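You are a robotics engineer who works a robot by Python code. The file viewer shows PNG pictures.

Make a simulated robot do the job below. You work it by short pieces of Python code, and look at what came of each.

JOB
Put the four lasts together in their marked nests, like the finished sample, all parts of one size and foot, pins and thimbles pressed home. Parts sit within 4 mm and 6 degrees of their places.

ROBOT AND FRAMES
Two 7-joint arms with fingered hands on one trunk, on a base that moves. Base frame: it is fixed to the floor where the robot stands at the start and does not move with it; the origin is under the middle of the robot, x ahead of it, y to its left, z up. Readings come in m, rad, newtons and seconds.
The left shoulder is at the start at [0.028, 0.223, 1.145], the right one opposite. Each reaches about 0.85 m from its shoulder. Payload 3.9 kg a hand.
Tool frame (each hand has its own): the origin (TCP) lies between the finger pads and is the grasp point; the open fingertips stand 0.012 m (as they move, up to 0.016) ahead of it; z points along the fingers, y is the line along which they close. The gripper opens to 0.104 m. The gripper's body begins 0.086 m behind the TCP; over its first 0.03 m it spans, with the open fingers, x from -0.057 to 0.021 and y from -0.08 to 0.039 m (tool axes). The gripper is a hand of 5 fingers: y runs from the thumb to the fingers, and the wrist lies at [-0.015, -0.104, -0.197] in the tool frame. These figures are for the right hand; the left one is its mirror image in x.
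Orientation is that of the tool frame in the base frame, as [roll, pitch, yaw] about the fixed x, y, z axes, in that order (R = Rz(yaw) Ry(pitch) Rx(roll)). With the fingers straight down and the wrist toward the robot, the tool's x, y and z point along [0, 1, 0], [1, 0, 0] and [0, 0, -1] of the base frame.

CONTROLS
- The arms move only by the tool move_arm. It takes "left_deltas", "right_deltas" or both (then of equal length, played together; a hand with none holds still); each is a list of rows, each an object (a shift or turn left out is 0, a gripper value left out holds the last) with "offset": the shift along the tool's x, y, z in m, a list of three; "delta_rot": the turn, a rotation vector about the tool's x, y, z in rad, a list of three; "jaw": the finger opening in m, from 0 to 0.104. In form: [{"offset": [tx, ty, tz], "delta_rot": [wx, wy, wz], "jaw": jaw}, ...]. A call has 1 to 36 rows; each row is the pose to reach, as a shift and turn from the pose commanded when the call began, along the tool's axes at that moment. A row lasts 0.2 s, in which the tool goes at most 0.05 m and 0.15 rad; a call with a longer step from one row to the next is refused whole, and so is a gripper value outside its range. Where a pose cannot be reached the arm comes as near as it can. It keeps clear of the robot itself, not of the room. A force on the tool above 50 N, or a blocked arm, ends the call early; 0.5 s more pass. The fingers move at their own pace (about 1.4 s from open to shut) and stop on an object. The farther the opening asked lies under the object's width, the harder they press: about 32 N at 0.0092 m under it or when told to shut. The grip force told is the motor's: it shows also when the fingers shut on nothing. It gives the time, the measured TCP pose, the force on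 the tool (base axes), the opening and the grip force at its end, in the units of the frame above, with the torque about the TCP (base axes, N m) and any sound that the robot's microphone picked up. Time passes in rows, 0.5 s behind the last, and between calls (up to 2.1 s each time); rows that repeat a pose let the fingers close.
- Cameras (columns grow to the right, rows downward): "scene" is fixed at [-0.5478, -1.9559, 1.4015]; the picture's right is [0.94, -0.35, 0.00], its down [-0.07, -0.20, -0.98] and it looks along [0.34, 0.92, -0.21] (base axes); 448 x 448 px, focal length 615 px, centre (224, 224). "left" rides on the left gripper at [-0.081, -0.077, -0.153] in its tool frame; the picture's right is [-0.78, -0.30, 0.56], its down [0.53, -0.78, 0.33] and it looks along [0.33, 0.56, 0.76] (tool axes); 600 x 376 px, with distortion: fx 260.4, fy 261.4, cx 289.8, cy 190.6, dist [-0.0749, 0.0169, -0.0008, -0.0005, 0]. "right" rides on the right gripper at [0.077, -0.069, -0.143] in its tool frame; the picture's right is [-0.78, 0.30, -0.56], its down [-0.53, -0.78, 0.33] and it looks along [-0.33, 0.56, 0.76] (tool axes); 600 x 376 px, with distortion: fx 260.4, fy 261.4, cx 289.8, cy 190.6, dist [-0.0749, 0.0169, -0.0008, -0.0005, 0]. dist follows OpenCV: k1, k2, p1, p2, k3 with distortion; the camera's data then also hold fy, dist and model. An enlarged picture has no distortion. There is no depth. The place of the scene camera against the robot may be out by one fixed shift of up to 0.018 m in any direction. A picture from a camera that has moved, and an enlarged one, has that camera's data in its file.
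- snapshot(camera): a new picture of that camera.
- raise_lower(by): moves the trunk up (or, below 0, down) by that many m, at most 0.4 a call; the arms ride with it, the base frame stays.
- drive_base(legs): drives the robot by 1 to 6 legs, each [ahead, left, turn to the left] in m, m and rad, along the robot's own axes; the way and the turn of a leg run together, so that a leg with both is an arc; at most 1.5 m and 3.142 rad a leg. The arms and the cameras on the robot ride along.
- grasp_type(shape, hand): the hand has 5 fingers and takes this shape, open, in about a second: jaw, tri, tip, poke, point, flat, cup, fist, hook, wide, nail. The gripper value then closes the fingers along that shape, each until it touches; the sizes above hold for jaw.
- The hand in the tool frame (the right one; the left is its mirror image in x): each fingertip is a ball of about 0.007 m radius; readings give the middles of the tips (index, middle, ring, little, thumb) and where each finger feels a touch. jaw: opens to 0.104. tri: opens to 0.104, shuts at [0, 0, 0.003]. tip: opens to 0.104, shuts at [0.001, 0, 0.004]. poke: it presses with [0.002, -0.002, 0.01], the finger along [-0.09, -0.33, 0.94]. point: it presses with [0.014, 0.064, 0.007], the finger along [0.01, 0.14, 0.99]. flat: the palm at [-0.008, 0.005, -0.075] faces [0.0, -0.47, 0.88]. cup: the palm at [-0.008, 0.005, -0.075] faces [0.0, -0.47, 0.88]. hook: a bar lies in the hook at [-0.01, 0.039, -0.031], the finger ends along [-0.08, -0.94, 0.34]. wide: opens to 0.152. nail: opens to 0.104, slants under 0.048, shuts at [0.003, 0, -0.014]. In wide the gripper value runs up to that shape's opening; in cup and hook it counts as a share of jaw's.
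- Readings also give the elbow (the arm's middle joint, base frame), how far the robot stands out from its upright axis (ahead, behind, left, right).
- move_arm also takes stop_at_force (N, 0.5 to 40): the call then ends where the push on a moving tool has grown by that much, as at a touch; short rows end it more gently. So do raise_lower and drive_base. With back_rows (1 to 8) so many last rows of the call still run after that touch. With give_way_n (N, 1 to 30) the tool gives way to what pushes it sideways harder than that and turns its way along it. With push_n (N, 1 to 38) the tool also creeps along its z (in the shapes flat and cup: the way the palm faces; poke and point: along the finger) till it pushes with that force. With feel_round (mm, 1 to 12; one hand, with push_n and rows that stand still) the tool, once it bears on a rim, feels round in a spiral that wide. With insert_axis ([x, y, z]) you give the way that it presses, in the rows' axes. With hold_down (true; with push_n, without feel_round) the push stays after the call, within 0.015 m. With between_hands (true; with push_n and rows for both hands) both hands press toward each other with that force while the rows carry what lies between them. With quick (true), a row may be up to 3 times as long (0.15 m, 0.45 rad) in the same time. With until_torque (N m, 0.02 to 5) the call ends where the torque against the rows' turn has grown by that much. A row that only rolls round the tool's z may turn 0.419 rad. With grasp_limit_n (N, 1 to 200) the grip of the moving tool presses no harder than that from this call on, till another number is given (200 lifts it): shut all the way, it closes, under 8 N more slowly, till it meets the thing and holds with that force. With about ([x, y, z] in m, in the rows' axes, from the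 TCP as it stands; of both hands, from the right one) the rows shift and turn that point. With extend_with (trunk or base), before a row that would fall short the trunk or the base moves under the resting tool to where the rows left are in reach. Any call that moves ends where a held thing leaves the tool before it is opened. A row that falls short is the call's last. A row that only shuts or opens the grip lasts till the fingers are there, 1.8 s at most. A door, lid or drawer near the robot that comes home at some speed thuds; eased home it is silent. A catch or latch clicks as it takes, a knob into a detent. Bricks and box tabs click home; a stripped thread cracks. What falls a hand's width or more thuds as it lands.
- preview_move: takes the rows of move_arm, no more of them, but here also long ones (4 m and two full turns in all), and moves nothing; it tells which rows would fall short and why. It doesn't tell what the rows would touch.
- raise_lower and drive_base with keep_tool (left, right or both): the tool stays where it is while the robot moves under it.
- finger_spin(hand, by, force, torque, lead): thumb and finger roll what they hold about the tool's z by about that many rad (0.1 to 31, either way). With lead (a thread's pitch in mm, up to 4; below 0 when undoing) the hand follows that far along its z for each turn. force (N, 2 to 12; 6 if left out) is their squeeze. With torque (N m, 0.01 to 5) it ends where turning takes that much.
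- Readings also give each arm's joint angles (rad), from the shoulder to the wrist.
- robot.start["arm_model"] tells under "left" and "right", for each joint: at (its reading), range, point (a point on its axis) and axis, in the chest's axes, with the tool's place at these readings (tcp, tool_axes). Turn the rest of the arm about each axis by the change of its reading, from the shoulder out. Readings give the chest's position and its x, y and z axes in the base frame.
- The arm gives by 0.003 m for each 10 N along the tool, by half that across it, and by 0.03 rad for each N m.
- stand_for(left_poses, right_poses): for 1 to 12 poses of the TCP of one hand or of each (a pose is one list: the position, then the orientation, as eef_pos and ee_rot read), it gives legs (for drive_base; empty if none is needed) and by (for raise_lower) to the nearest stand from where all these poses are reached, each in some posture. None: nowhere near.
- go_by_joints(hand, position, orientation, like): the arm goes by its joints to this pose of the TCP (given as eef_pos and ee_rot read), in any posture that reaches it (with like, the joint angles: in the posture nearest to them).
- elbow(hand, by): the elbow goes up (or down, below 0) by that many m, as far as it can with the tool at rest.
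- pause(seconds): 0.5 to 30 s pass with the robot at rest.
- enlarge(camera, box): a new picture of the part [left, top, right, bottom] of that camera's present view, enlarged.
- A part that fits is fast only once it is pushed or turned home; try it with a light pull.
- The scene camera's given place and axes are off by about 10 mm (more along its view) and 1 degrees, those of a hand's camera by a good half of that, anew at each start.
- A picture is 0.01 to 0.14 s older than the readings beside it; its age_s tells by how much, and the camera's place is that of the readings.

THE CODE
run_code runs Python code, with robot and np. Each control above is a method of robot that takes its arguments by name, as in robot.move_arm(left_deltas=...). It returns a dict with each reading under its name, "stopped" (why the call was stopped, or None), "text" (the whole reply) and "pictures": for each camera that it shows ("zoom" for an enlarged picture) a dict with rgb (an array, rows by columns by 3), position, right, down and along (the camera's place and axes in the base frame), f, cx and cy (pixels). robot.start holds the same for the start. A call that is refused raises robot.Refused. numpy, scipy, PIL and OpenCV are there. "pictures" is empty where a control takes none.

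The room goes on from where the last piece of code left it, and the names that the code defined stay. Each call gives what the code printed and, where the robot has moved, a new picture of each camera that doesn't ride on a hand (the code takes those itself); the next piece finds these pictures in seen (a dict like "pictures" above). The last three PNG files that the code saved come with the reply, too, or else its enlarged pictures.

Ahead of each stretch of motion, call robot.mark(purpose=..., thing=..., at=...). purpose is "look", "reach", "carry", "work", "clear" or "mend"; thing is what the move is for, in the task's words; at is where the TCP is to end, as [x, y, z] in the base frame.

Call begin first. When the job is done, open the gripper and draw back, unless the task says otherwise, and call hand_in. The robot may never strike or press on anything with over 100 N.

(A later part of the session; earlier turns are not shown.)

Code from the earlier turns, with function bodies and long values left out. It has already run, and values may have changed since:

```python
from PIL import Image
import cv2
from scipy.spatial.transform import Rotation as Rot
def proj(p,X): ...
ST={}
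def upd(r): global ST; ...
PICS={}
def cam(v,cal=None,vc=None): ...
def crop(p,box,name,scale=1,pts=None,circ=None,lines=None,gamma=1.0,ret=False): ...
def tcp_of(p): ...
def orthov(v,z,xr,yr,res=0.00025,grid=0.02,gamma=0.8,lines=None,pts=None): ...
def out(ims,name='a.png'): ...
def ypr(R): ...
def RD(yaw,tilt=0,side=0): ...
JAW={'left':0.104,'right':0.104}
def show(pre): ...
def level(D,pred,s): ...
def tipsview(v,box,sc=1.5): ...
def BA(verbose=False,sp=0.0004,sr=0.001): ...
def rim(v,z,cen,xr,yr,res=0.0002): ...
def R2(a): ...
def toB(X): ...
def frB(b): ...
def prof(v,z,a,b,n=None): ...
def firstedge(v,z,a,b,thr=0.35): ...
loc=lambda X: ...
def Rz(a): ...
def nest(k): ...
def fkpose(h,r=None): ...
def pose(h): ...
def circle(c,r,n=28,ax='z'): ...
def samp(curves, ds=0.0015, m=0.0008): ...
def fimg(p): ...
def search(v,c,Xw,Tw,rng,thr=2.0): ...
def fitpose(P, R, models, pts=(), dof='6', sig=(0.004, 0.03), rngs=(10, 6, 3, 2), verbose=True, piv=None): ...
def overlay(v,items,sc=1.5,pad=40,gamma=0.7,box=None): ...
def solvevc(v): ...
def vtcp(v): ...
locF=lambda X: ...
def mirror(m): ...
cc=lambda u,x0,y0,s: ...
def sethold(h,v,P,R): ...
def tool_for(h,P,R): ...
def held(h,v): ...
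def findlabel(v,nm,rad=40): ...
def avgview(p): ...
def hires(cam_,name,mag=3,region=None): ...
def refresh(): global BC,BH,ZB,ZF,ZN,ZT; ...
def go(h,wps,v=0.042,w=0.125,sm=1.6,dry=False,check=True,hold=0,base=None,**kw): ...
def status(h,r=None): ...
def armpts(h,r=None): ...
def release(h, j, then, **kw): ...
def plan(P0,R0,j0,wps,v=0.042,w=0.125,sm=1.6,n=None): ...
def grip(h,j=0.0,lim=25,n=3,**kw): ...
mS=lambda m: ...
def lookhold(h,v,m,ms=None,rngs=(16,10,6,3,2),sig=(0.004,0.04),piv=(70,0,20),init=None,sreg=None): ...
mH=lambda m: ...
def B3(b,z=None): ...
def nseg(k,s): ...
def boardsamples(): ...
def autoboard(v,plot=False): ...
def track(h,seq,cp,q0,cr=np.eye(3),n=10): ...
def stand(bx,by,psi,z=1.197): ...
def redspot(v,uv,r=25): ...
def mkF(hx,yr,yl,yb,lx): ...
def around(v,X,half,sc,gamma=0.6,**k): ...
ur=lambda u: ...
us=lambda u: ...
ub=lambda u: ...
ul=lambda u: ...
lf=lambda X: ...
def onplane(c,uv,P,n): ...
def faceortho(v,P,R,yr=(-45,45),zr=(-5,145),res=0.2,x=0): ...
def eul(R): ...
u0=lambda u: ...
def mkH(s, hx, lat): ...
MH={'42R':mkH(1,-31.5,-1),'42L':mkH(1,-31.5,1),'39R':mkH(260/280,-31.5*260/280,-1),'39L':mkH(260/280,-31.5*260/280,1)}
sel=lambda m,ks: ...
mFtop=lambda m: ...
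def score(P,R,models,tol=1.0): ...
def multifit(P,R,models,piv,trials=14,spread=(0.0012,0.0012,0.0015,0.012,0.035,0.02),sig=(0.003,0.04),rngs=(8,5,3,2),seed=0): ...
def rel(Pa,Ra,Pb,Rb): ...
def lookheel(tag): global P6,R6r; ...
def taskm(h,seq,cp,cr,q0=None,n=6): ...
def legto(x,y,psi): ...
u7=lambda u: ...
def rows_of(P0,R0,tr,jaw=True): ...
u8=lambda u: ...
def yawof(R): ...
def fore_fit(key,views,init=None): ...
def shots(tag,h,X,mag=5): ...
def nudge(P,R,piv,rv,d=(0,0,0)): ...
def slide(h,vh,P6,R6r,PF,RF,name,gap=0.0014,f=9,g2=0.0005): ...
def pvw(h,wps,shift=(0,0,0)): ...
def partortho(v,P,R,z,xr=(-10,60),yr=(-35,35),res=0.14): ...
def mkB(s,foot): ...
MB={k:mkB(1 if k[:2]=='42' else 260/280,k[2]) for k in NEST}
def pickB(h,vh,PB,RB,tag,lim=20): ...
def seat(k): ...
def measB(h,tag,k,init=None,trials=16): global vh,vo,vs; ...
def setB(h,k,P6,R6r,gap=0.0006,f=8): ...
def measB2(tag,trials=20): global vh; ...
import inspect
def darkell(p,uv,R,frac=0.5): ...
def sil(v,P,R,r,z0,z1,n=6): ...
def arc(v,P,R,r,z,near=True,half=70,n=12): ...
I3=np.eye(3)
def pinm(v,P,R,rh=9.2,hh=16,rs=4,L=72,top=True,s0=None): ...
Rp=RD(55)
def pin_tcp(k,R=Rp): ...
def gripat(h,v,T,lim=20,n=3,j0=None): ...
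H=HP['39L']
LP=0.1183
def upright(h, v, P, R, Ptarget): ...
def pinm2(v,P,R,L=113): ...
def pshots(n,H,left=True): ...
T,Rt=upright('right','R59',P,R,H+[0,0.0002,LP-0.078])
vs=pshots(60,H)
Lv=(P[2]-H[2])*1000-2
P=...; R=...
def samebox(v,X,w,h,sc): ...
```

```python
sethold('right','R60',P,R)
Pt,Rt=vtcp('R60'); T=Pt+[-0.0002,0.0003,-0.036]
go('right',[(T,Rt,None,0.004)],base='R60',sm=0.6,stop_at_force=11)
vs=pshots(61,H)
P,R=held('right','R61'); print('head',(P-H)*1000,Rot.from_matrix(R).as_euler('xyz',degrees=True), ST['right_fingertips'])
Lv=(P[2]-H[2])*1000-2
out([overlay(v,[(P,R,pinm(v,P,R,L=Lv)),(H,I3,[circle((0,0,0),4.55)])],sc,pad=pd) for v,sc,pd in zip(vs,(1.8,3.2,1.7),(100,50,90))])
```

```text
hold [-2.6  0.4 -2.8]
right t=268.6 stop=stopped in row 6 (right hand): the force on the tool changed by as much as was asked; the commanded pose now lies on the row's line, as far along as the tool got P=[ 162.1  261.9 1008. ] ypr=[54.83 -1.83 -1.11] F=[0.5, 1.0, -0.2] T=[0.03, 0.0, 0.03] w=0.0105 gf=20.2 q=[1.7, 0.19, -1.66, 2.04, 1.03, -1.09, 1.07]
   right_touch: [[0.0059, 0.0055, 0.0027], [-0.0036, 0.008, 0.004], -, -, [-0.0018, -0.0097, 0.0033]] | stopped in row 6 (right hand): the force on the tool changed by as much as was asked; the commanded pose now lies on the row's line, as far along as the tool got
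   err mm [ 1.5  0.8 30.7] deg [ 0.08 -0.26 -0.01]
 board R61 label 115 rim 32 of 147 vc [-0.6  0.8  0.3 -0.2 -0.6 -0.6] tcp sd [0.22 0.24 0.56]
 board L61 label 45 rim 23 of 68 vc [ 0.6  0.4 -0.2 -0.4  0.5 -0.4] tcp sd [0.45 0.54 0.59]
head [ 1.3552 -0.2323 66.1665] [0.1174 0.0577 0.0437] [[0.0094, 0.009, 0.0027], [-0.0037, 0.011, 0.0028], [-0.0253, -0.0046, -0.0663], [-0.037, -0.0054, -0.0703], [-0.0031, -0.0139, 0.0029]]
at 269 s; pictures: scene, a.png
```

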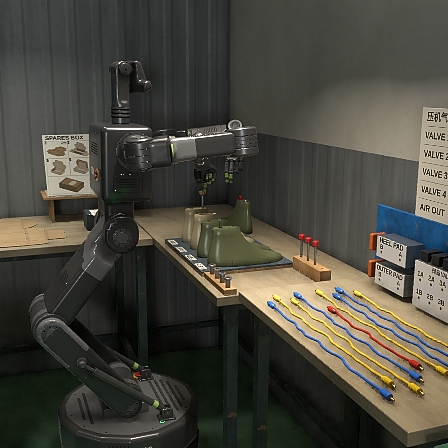

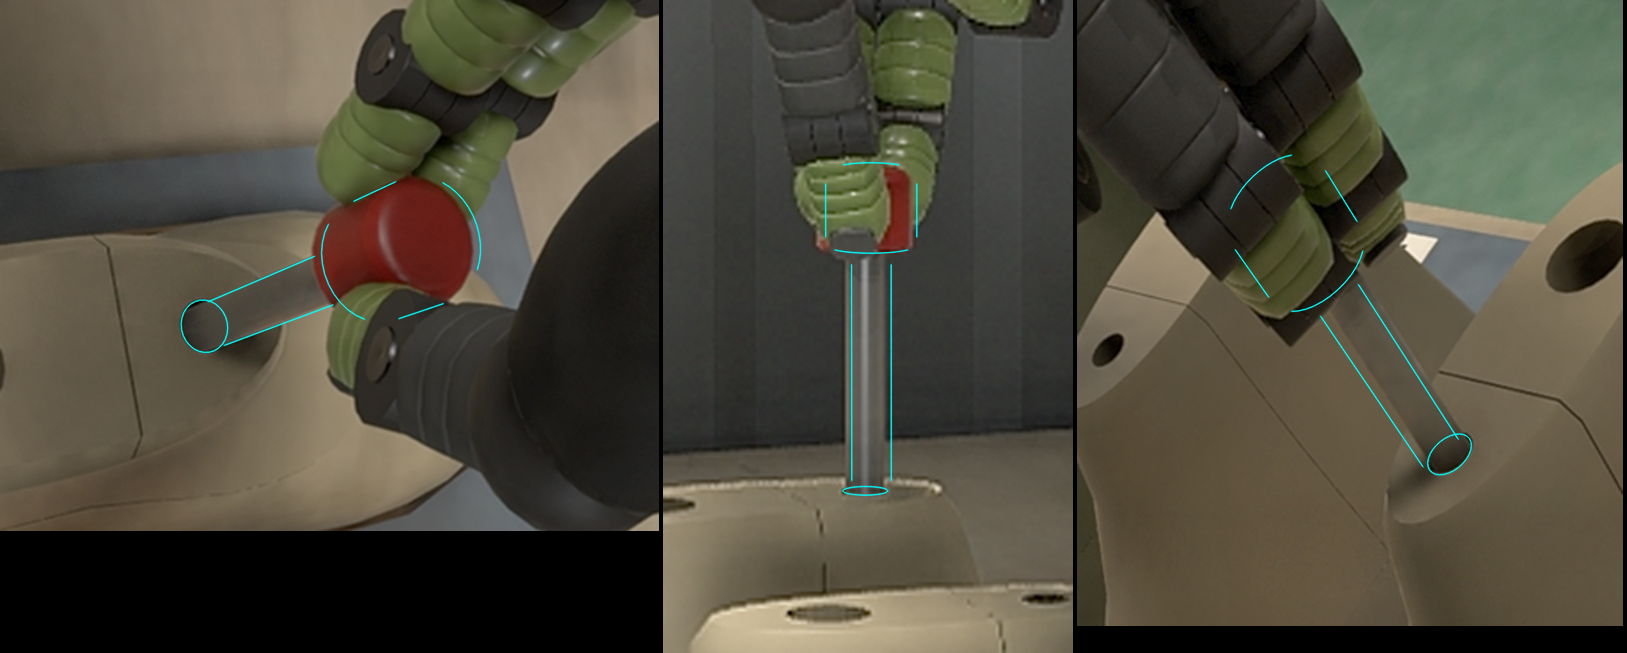

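```python
print([ (k,PICS[k]['rgb'].shape[:2]) for k in PICS])
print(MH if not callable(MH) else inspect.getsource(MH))
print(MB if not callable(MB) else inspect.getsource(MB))
```

```text
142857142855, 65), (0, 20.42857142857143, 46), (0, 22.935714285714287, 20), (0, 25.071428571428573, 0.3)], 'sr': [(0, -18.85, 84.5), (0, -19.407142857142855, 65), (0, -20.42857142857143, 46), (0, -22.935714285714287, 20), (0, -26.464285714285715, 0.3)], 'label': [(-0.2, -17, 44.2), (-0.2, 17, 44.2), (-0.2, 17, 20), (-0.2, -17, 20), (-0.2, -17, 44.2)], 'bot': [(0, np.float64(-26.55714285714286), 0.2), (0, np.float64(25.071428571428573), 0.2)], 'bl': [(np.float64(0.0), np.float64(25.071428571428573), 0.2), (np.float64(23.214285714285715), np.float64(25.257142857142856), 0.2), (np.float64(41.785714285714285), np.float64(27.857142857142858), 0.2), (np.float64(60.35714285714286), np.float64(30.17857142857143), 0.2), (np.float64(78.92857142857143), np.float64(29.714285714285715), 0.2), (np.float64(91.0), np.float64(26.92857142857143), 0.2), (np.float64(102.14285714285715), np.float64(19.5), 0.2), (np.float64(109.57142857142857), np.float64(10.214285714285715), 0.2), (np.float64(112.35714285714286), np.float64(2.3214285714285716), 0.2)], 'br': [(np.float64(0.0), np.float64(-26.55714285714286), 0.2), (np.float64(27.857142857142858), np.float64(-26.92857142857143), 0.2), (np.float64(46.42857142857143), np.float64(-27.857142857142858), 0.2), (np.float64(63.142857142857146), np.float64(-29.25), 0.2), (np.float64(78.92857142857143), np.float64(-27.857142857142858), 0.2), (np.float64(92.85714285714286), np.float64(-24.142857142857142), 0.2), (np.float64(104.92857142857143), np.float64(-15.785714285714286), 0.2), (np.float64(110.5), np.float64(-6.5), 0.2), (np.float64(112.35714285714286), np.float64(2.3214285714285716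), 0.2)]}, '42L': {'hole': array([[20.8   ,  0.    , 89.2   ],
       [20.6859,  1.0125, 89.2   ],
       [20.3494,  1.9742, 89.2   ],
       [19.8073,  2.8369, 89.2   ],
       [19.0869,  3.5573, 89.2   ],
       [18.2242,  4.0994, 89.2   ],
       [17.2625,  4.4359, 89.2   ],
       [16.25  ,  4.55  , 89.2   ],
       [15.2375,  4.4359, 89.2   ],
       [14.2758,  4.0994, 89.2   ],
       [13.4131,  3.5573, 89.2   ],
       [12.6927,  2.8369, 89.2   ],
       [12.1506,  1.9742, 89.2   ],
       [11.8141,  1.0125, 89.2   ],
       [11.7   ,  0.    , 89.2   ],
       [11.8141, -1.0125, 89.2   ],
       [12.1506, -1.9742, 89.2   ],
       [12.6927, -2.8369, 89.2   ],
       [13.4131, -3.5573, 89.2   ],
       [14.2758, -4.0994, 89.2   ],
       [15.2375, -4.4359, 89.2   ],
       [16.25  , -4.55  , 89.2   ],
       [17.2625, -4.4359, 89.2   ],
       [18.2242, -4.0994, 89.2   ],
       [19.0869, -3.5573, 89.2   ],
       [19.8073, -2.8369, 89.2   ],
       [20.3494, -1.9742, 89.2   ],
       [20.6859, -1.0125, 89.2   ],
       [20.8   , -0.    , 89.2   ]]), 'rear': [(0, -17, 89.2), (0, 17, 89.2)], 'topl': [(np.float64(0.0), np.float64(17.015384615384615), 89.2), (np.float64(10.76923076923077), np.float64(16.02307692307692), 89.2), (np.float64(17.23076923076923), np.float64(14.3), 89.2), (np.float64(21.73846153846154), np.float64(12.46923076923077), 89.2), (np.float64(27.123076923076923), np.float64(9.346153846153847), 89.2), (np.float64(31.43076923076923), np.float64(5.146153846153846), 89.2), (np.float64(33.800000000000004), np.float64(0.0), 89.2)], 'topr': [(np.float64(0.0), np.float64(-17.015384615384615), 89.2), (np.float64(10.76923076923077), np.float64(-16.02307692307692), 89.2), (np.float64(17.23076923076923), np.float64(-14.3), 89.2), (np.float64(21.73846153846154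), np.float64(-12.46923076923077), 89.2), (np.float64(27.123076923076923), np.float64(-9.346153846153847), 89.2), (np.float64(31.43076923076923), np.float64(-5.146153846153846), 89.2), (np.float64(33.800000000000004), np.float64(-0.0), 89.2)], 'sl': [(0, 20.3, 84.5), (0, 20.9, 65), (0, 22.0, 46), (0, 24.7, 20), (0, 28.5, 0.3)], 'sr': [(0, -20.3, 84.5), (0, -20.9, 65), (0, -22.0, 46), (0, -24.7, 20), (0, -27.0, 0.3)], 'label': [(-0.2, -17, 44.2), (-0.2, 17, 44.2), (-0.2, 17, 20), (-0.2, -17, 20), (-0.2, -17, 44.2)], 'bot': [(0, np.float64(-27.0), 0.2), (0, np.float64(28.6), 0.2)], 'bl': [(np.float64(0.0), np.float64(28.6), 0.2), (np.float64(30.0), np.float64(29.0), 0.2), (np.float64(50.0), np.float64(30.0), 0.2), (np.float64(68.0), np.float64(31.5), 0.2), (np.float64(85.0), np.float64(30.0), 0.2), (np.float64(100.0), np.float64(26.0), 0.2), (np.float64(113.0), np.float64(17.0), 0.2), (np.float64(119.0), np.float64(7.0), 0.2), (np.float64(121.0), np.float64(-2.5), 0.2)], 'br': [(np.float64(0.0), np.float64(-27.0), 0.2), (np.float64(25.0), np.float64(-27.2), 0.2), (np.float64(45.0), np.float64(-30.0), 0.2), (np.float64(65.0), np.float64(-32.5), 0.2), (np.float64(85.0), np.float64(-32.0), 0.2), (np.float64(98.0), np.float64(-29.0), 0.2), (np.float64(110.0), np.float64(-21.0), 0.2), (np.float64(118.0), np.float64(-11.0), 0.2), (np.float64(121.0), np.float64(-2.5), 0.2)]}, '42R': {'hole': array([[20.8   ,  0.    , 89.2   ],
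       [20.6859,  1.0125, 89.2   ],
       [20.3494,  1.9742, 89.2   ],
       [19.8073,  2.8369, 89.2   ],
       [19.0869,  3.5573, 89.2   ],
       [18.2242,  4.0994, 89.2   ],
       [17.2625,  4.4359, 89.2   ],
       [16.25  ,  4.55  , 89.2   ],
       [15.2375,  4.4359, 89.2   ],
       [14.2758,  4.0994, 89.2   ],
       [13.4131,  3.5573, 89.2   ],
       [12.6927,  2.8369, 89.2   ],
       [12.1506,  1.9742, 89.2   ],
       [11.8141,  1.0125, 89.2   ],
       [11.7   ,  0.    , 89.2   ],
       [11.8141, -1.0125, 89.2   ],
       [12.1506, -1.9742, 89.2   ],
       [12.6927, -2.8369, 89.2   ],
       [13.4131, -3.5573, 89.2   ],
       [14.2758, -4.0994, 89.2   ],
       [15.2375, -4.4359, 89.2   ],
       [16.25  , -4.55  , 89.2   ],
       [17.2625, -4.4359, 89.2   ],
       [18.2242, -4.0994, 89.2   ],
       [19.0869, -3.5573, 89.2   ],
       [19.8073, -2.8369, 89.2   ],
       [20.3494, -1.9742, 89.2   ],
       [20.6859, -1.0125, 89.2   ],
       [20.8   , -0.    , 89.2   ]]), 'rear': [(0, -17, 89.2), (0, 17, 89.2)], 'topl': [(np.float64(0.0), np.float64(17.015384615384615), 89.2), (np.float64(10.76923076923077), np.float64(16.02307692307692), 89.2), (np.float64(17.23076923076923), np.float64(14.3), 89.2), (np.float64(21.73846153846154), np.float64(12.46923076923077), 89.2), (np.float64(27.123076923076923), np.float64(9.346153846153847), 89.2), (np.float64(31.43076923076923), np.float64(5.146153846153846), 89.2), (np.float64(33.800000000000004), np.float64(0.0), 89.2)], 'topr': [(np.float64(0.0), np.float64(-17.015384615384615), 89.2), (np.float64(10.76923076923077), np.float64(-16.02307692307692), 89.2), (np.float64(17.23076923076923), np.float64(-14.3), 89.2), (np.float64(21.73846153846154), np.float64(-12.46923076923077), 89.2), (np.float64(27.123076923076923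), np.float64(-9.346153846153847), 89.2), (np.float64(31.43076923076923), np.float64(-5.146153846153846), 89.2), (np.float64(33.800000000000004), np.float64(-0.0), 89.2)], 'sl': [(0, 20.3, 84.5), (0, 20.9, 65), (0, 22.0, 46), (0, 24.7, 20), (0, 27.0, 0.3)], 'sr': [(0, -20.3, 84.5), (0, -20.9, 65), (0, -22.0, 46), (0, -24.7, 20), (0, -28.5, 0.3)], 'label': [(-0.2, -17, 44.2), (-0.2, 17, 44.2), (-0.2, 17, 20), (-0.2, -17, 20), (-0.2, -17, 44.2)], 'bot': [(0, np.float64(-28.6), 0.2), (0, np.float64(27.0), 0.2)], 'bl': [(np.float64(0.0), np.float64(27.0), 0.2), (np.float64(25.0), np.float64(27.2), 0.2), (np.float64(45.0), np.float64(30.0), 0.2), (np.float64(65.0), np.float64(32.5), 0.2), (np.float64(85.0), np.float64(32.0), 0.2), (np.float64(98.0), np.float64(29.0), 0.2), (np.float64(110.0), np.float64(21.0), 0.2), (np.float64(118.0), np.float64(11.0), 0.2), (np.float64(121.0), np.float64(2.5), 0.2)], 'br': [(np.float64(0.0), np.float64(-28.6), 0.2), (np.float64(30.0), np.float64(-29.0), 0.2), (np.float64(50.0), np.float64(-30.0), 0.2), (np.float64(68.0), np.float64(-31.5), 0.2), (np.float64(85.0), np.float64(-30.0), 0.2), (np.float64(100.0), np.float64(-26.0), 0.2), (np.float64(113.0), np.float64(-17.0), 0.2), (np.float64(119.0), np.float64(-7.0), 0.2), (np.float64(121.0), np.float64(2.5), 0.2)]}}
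at 269 s; pictures: none, as the robot has not moved
```

```python
print(' '.join(PICS.keys()))
def fitw(im,W=1800,Hh=1500):
    s=min(W/im.shape[1],Hh/im.shape[0],2); return cv2.resize(im,None,fx=s,fy=s,interpolation=cv2.INTER_AREA)
Image.fromarray(fitw(PICS['R48']['rgb'])).save('a.png')
Image.fromarray(fitw(PICS['L52']['rgb'])).save('b.png')
Image.fromarray(fitw(PICS['R45']['rgb'])).save('c.png')
```

```text
l0 r0 l1 r1 S1 L1_raw L1 R1_raw R1 S1_raw L2_raw L2 L3_raw L3 L4_raw L4 R2_raw R2 L4b_raw L4b S2_raw S2 L4f_raw L4f L5 S3 S3b L6 L7 L8 S4 S1raw L9 SL9 S5 L10 L11 L12 L13 L14 SL14 L15 SL15 R3 L16 R4 R5 S6 S7 R6 S8 L17 R18 S18 L18 R19 S19 L19 R7 L20 S9 L21 S10 L22 S22 tmp R22 L23 S23 R23 L24 L25 L26 S26 R26 L27 S27 R27 L28 L29 S11 L30 S30 R30 L31 S31 R31 L32 L33 L34 S12 L35 S35 R35 L36 S36 R36 L37 S37 R37 L38 L39 L40 S40 R40 L41 S41 R41 L42 L43 L44 S44 R44 L45 S45 R45 R46 R47 R48 L48 S48 R49 L49 L50 L51 R50 S51 L52 S52 L53 S53 L54 S54 R55 S55 R56 S56 R57 S57 R58 L58 S58 R59 S59 L59 R60 S60 L60 L60b R61 S61 L61
at 269 s; pictures: a.png, b.png, c.png
```

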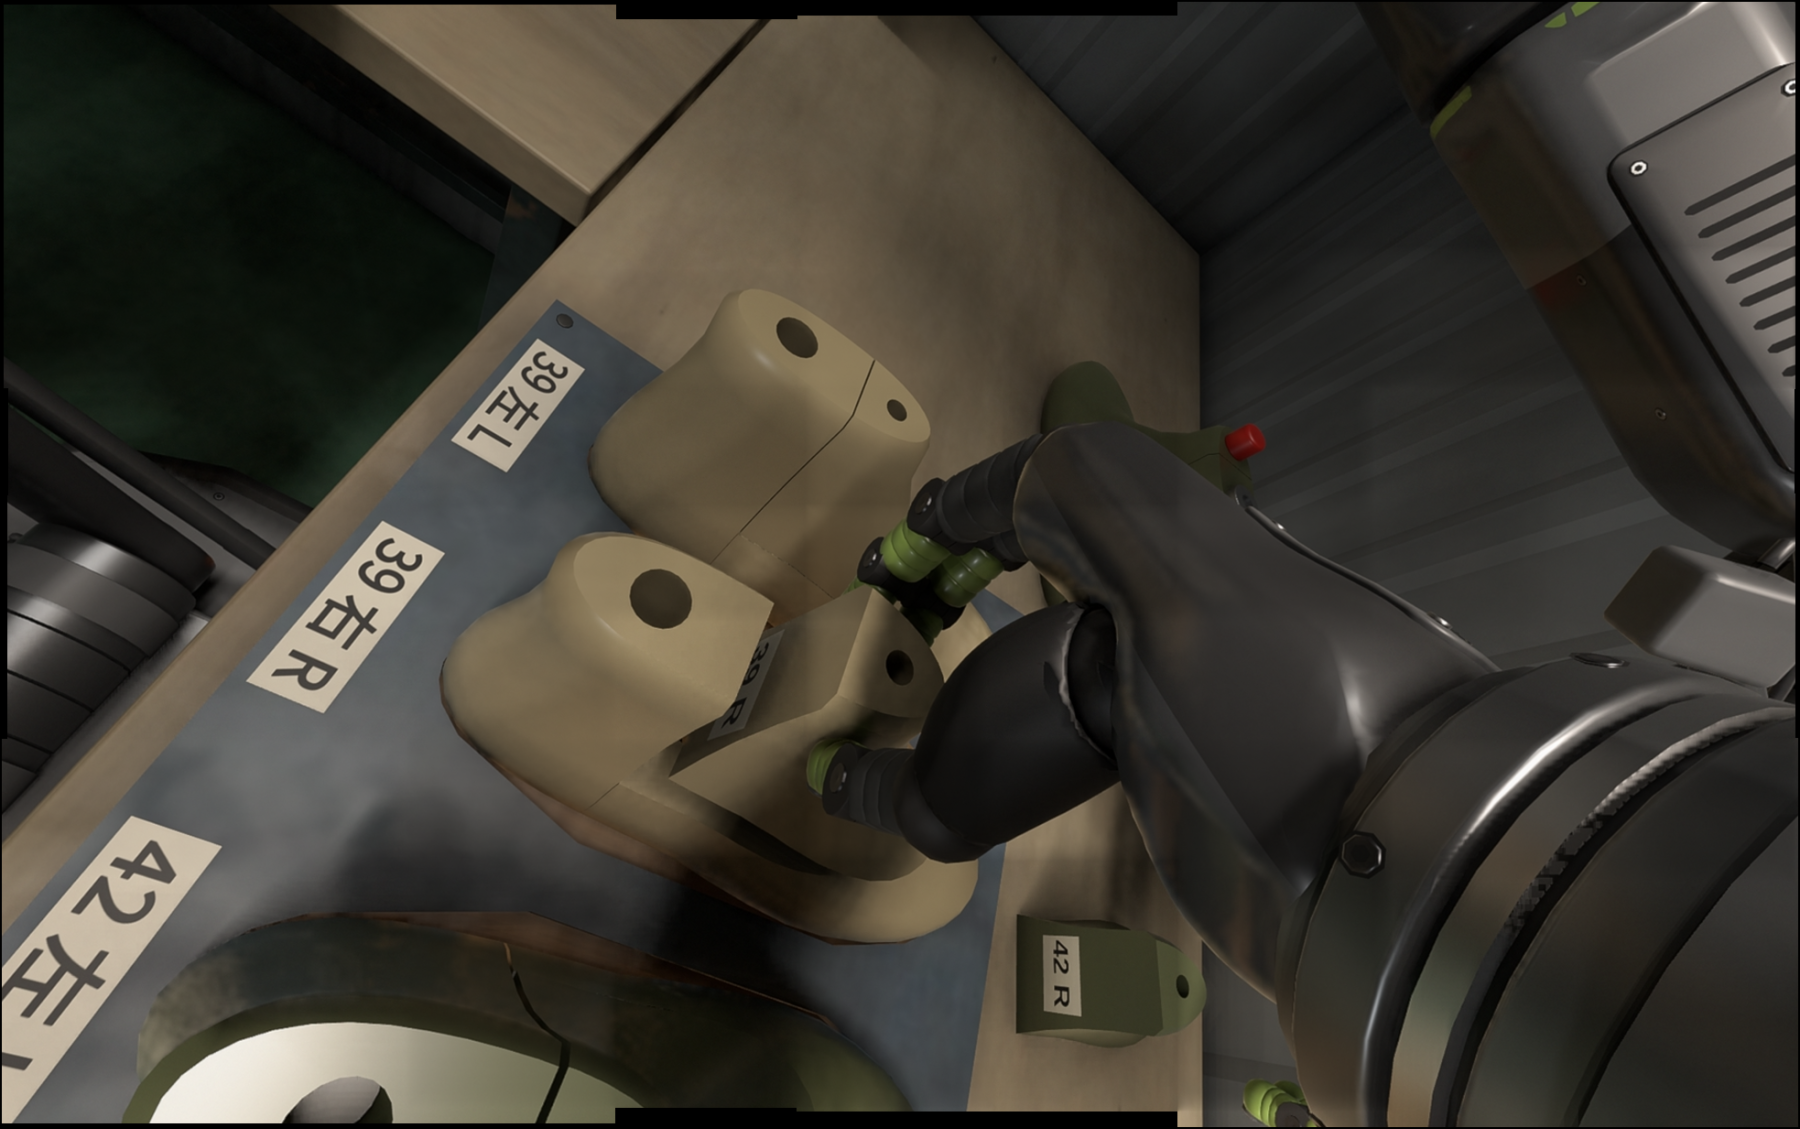

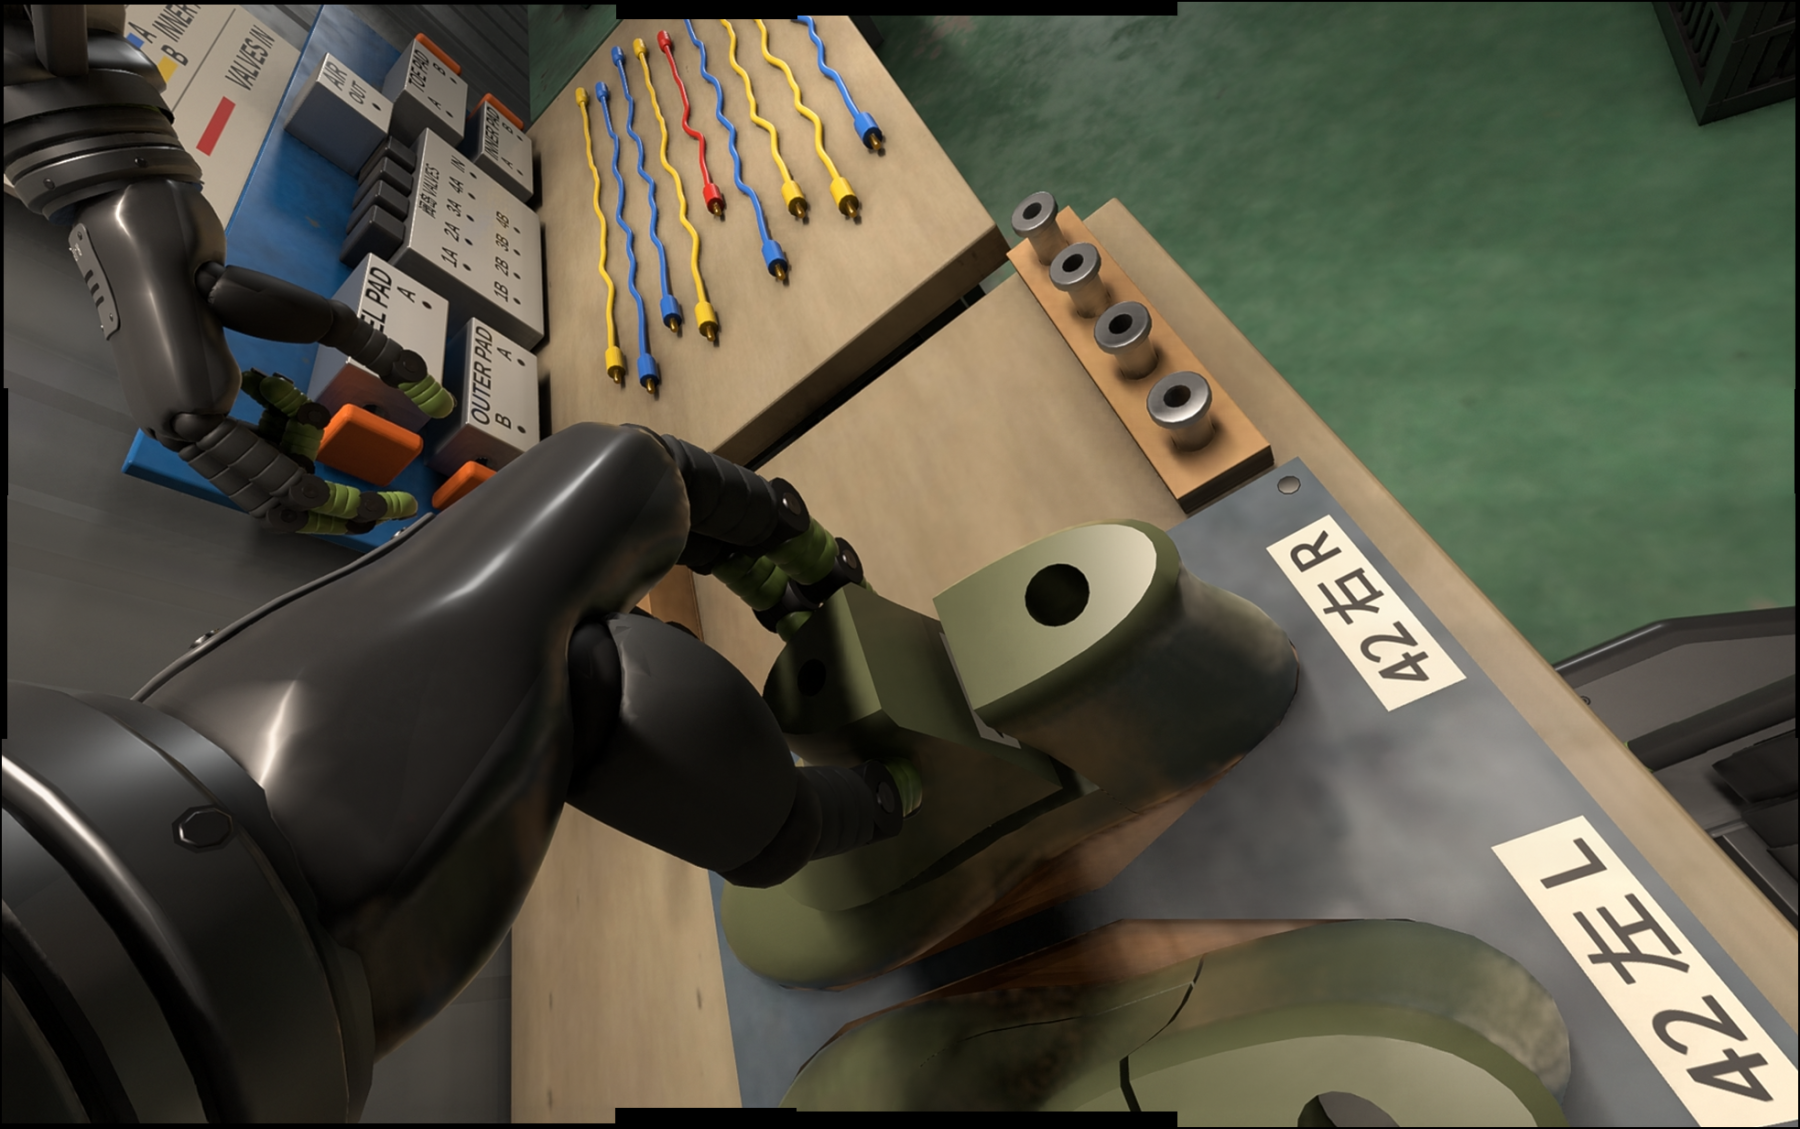

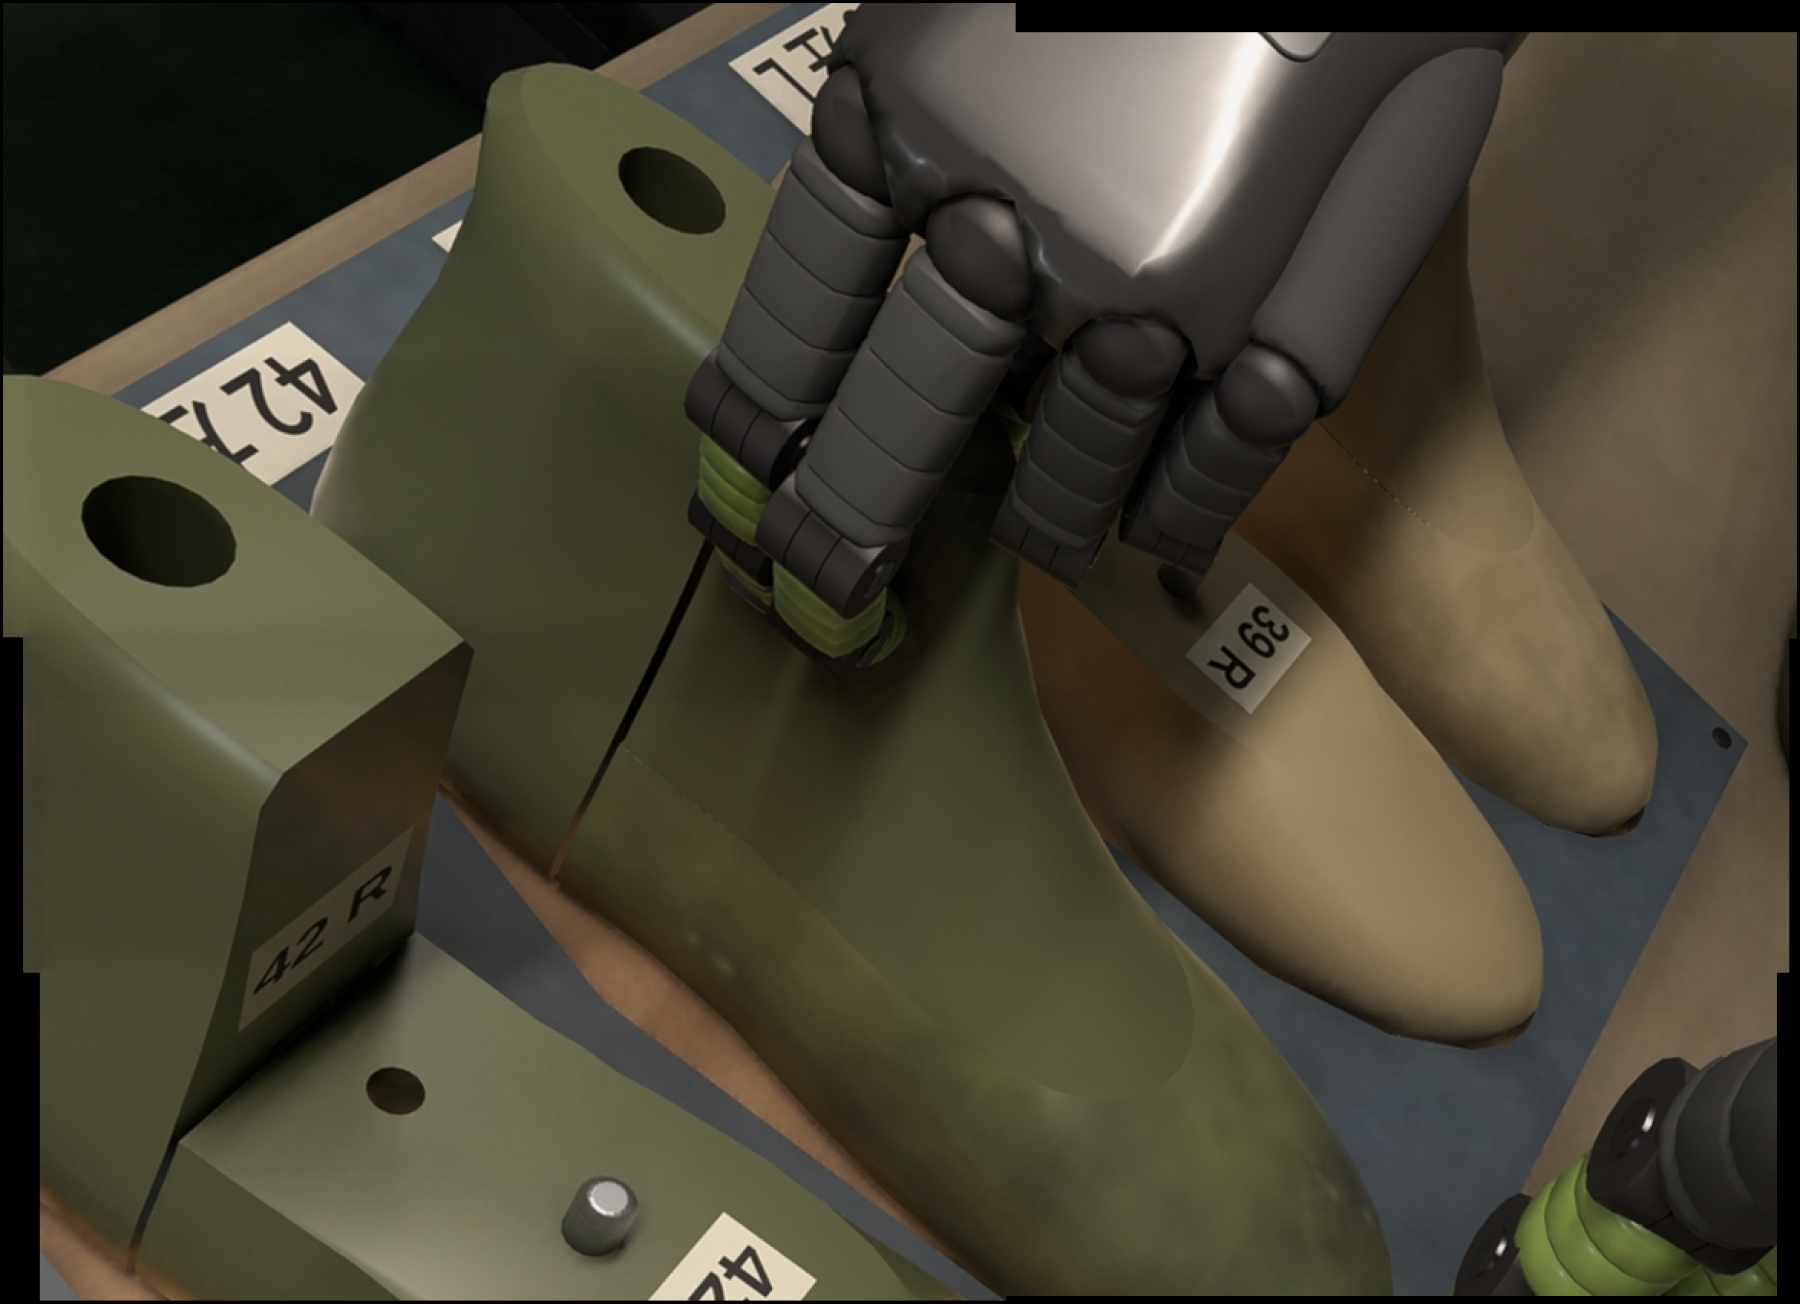

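```python
P,R=held('right','R61')
P,R=fitpose(P+[-0.001,0,0],R,{'R61':pinm('R61',P,R,L=60)[2:],'S61':sil('S61',P,R,4,-20,-62),'L61':sil('L61',P,R,4,-26,-60)},sig=(0.001,0.001,0.001,0.02,0.02,1e-5),rngs=(5,3,2))
print('head',(P-H)*1000)
def rowsto(h,base,items):
    P0,R0=base; return [dict(offset=(R0.T@(np.array(p)-P0)).tolist(),delta_rot=Rot.from_matrix(R0.T@r).as_rotvec().tolist(),jaw=j) for p,r,j in items]
b=vtcp('R61'); T=P+[0,0,0.0155]
robot.mark(purpose='reach',thing='pin',at=T.tolist())
rows=[{'jaw':0.030}]+rowsto('right',b,[((b[0]+T)/2,Rp,0.030),(T,Rp,0.030),(T,Rp,0.0),(T,Rp,0.0)])
r=upd(robot.move_arm(right_deltas=rows)); JAW['right']=0.0; status('right',r); print(r['right_fingertips'])
vs=pshots(62,H)
P,R=fitpose(P,R,{'R62':pinm('R62',P,R,L=60)[:5],'S62':pinm('S62',P,R,L=62,top=False),'L62':pinm('L62',P,R,L=60,top=False)},sig=(0.001,0.001,0.002,0.02,0.02,1e-5),rngs=(5,3,2))
print('head',(P-H)*1000,'tcp-head',(vtcp('R62')[0]-P)*1000)
out([overlay(v,[(P,R,pinm(v,P,R,L=62)),(H,I3,[circle((0,0,0),4.55)])],sc,pad=pd) for v,sc,pd in zip(vs,(1.6,3,1.4),(110,55,110))])
```

```text
pose [ 162.5  260.2 1010. ] rpy [-0.22  0.22  0.04] sd [0.35 0.27 0.4 ] [0.36 0.47 0.  ]
   R61 0:20/20(-0.2) 1:16/20(0.4) 2:9/11(-0.2) 3:11/11(-0.0)
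   S61 0:24/25(0.2) 1:25/25(0.4)
   L61 0:18/20(0.2) 1:18/20(0.8)
head [-0.1996 -0.1574 66.2422]
right t=272.4 stop=None P=[ 162.1  260.5 1025.2] ypr=[54.78  0.2   0.14] F=[0.4, 0.3, 0.1] T=[0.01, 0.03, 0.04] w=0.0001 gf=19.9 q=[1.73, 0.19, -1.62, 2.01, 1.15, -1.1, 1.01]
   right_mean force: [-0.01, -0.01, 0.08]
[[0.0093, 0.0038, 0.0033], [-0.0103, 0.0014, 0.003], [-0.0247, -0.0067, -0.0581], [-0.0362, -0.0083, -0.0647], [0.001, -0.0014, 0.0033]]
 board R62 label 127 rim 33 of 160 vc [-0.9  0.6 -0.3 -0.2 -1.1 -0.6] tcp sd [0.24 0.26 0.54]
 board L62 label 49 rim 22 of 72 vc [ 0.5  0.3 -0.1 -0.4  0.5 -0.5] tcp sd [0.45 0.54 0.59]
 pose [ 161.6  259.5 1009.8] rpy [ 0.03 -0.21  0.04] sd [0.13 0.15 0.14] [0.25 0.24 0.  ]
   R62 0:5/5(0.2) 1:4/5(-0.2) 2:12/15(-0.3) 3:14/15(0.5) 4:11/11(-0.1)
   S62 0:5/5(-0.0) 1:5/5(-0.6) 2:25/25(0.5) 3:25/25(0.1) 4:11/11(0.2)
   L62 0:4/5(0.2) 1:5/5(0.1) 2:15/20(-0.1) 3:20/20(0.4) 4:11/11(0.0)
head [-1.1694 -0.8134 66.02  ] tcp-head [-0.485   0.5018 14.7981]
at 272 s; pictures: scene, a.png
```

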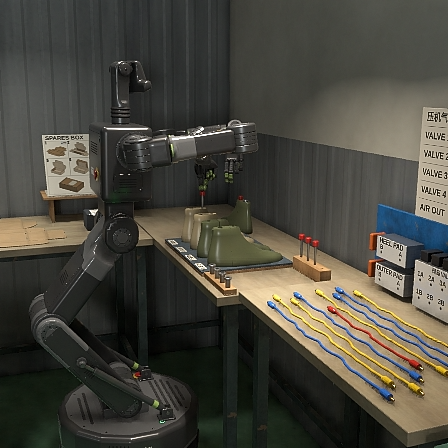

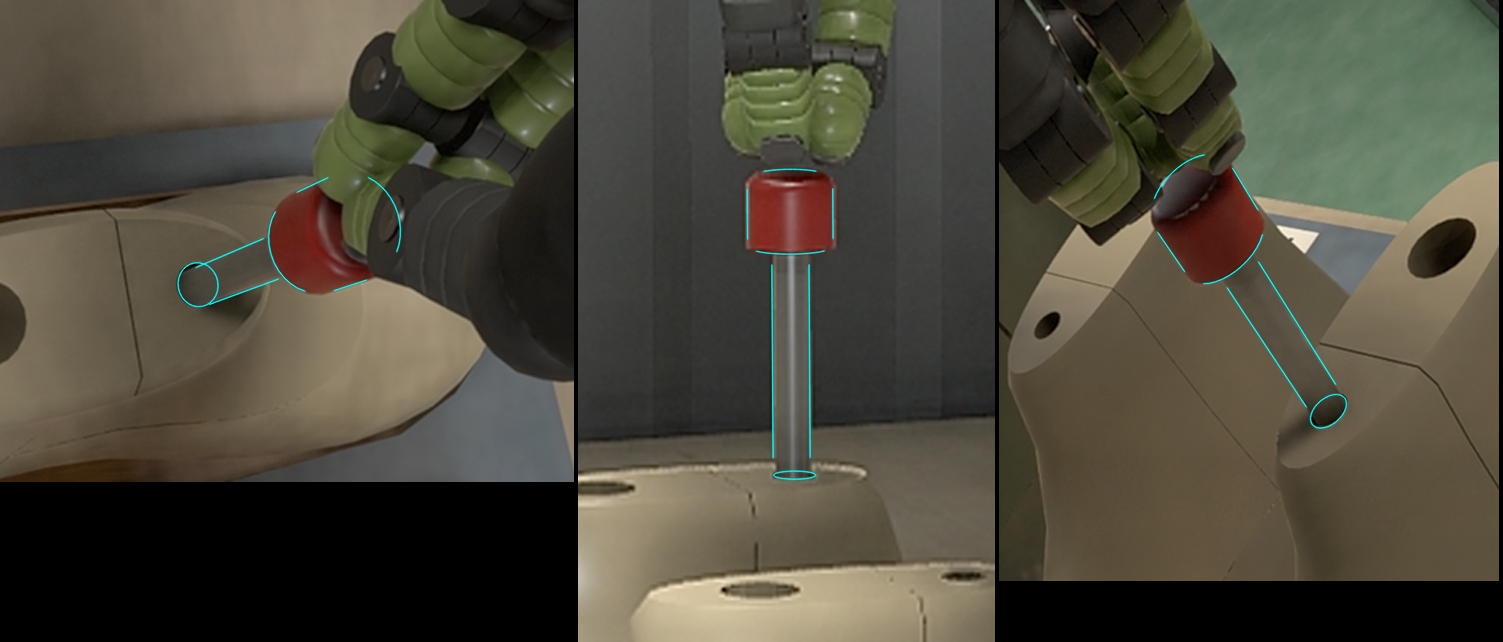

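```python
b=vtcp('R62'); T=np.array([H[0]-0.0005,H[1]-0.0003,b[0][2]-0.028])
robot.mark(purpose='work',thing='pin',at=(H+[0,0,0.026]).tolist())
go('right',[(np.r_[T[:2],b[0][2]-0.003],Rp,None,0.003),(T,Rp,None,0.003)],base='R62',sm=0.5,stop_at_force=26,hold=2)
print(ST['right_fingertips'])
vs=pshots(63,H)
P=np.r_[P[:2],vtcp('R63')[0][2]-0.009]; Lv=(P[2]-H[2])*1000-3
out([overlay(v,[(P,R,pinm(v,P,R,L=Lv)),(H,I3,[circle((0,0,0),4.55)])],sc,pad=pd) for v,sc,pd in zip(vs,(1.6,3,1.4),(110,55,110))])
```

```text
right t=274.9 stop=None P=[ 162.   262.1 1001.6] ypr=[55.27 -0.3   0.09] F=[-2.7, 1.2, 10.6] T=[-0.01, 0.04, -0.02] w=0.0001 gf=20.3 q=[1.68, 0.19, -1.66, 2.01, 1.07, -1.07, 1.02]
   right_mean force: [-2.83, 0.12, 11.38] | right_touch: [-, [-0.0066, -0.0008, -0.0007], -, -, -]
   err mm [-0.3  2.   5.1] deg [ 0.3  -0.1   0.27]
[[0.007, -0.0001, 0.0019], [-0.0098, -0.008, -0.003], [-0.0249, -0.0038, -0.0649], [-0.0367, -0.0049, -0.0694], [0.0005, 0.0099, -0.0033]]
 board R63 label 119 rim 35 of 154 vc [-0.3  0.1 -0.1  0.4 -0.8 -0.6] tcp sd [0.22 0.23 0.53]
 board L63 label 49 rim 23 of 72 vc [ 0.5  0.2 -0.  -0.6  0.6 -0.2] tcp sd [0.45 0.52 0.59]
at 275 s; pictures: scene, a.png
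```

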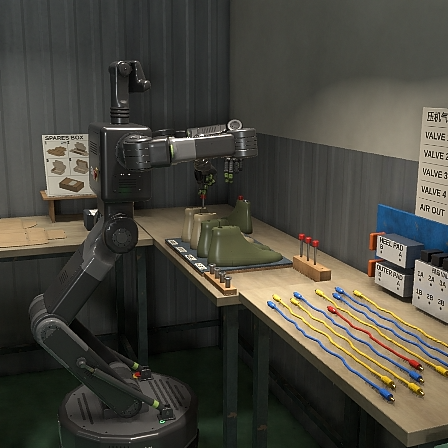

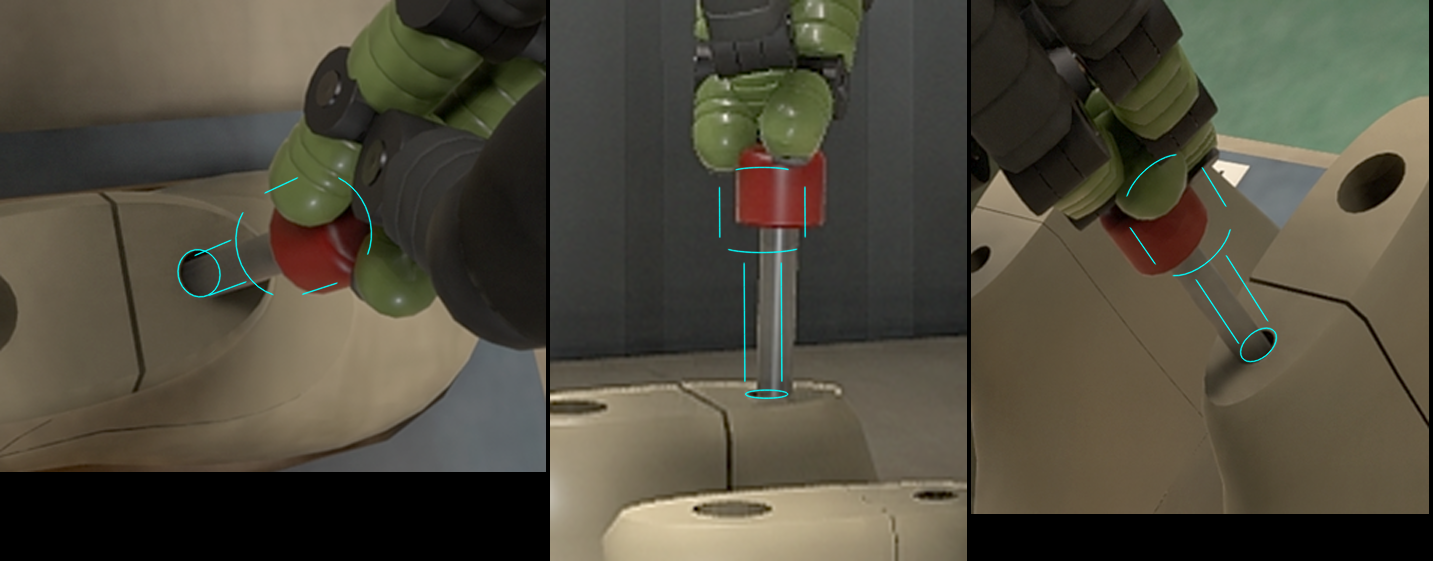

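```python
b=vtcp('R63'); T=np.array([H[0]-0.0003,H[1]-0.0005,b[0][2]+0.012])
robot.mark(purpose='mend',thing='pin',at=T.tolist())
rows=rowsto('right',b,[(b[0]+[0,0,0.008],b[1],0.0),(b[0]+[0,0,0.016],b[1],0.0),(b[0]+[0,0,0.016],b[1],0.034),(b[0]+[0,0,0.016],b[1],0.034)])
r=upd(robot.move_arm(right_deltas=rows)); JAW['right']=0.034; status('right',r); print(r['right_fingertips'])
vs=pshots(64,H)
P=H+[0,0,0.054]; R=I3
P,R=fitpose(P,R,{'R64':pinm('R64',P,R,L=50),'S64':pinm('S64',P,R,L=51),'L64':pinm('L64',P,R,L=50,top=False)},sig=(0.002,0.002,0.003,0.02,0.02,1e-5),rngs=(8,5,3,2))
print('head',(P-H)*1000,'tcp-head',(vtcp('R64')[0]-P)*1000)
out([overlay(v,[(P,R,pinm(v,P,R,L=51)),(H,I3,[circle((0,0,0),4.55)])],sc,pad=pd) for v,sc,pd in zip(vs,(1.6,3,1.4),(110,55,110))])
```

```text
right t=277.0 stop=None P=[ 163.1  260.9 1013.3] ypr=[55.08  0.05  0.08] F=[0.7, -0.7, 0.6] T=[-0.02, -0.02, 0.03] w=0.0316 gf=0.0 q=[1.71, 0.19, -1.65, 2.01, 1.11, -1.08, 1.02]
   right_mean force: [0.11, -0.2, -0.13]
[[0.0088, 0.0237, 0.004], [-0.0086, 0.0239, 0.0033], [-0.0252, -0.0069, -0.0556], [-0.0356, -0.0087, -0.0618], [0.0004, -0.0253, 0.0036]]
 board R64 label 123 rim 33 of 156 vc [-0.4  0.2 -0.   0.  -0.5 -0.5] tcp sd [0.22 0.25 0.51]
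 board L64 label 45 rim 23 of 69 vc [ 0.  -0.3 -0.3  0.4 -0.  -0.6] tcp sd [0.45 0.52 0.59]
 pose [164.6 258.9 997.7] rpy [0.32 0.85 0.  ] sd [0.17 0.15 0.14] [0.31 0.34 0.  ]
   R64 0:5/5(0.5) 1:5/5(-0.3) 2:10/10(-0.1) 3:6/10(0.9) 4:11/11(-0.1) 5:11/11(-0.0)
   S64 0:5/5(0.6) 1:5/5(-0.9) 2:20/20(-0.0) 3:20/20(-0.0) 4:11/11(0.1) 5:11/11(-0.3)
   L64 0:0/5(0.0) 1:0/5(0.0) 2:14/15(-0.4) 3:15/15(0.4) 4:11/11(-0.2)
head [ 1.8779 -1.4964 53.9812] tcp-head [-1.9537  1.9306 15.2087]
at 277 s; pictures: scene, a.png
```

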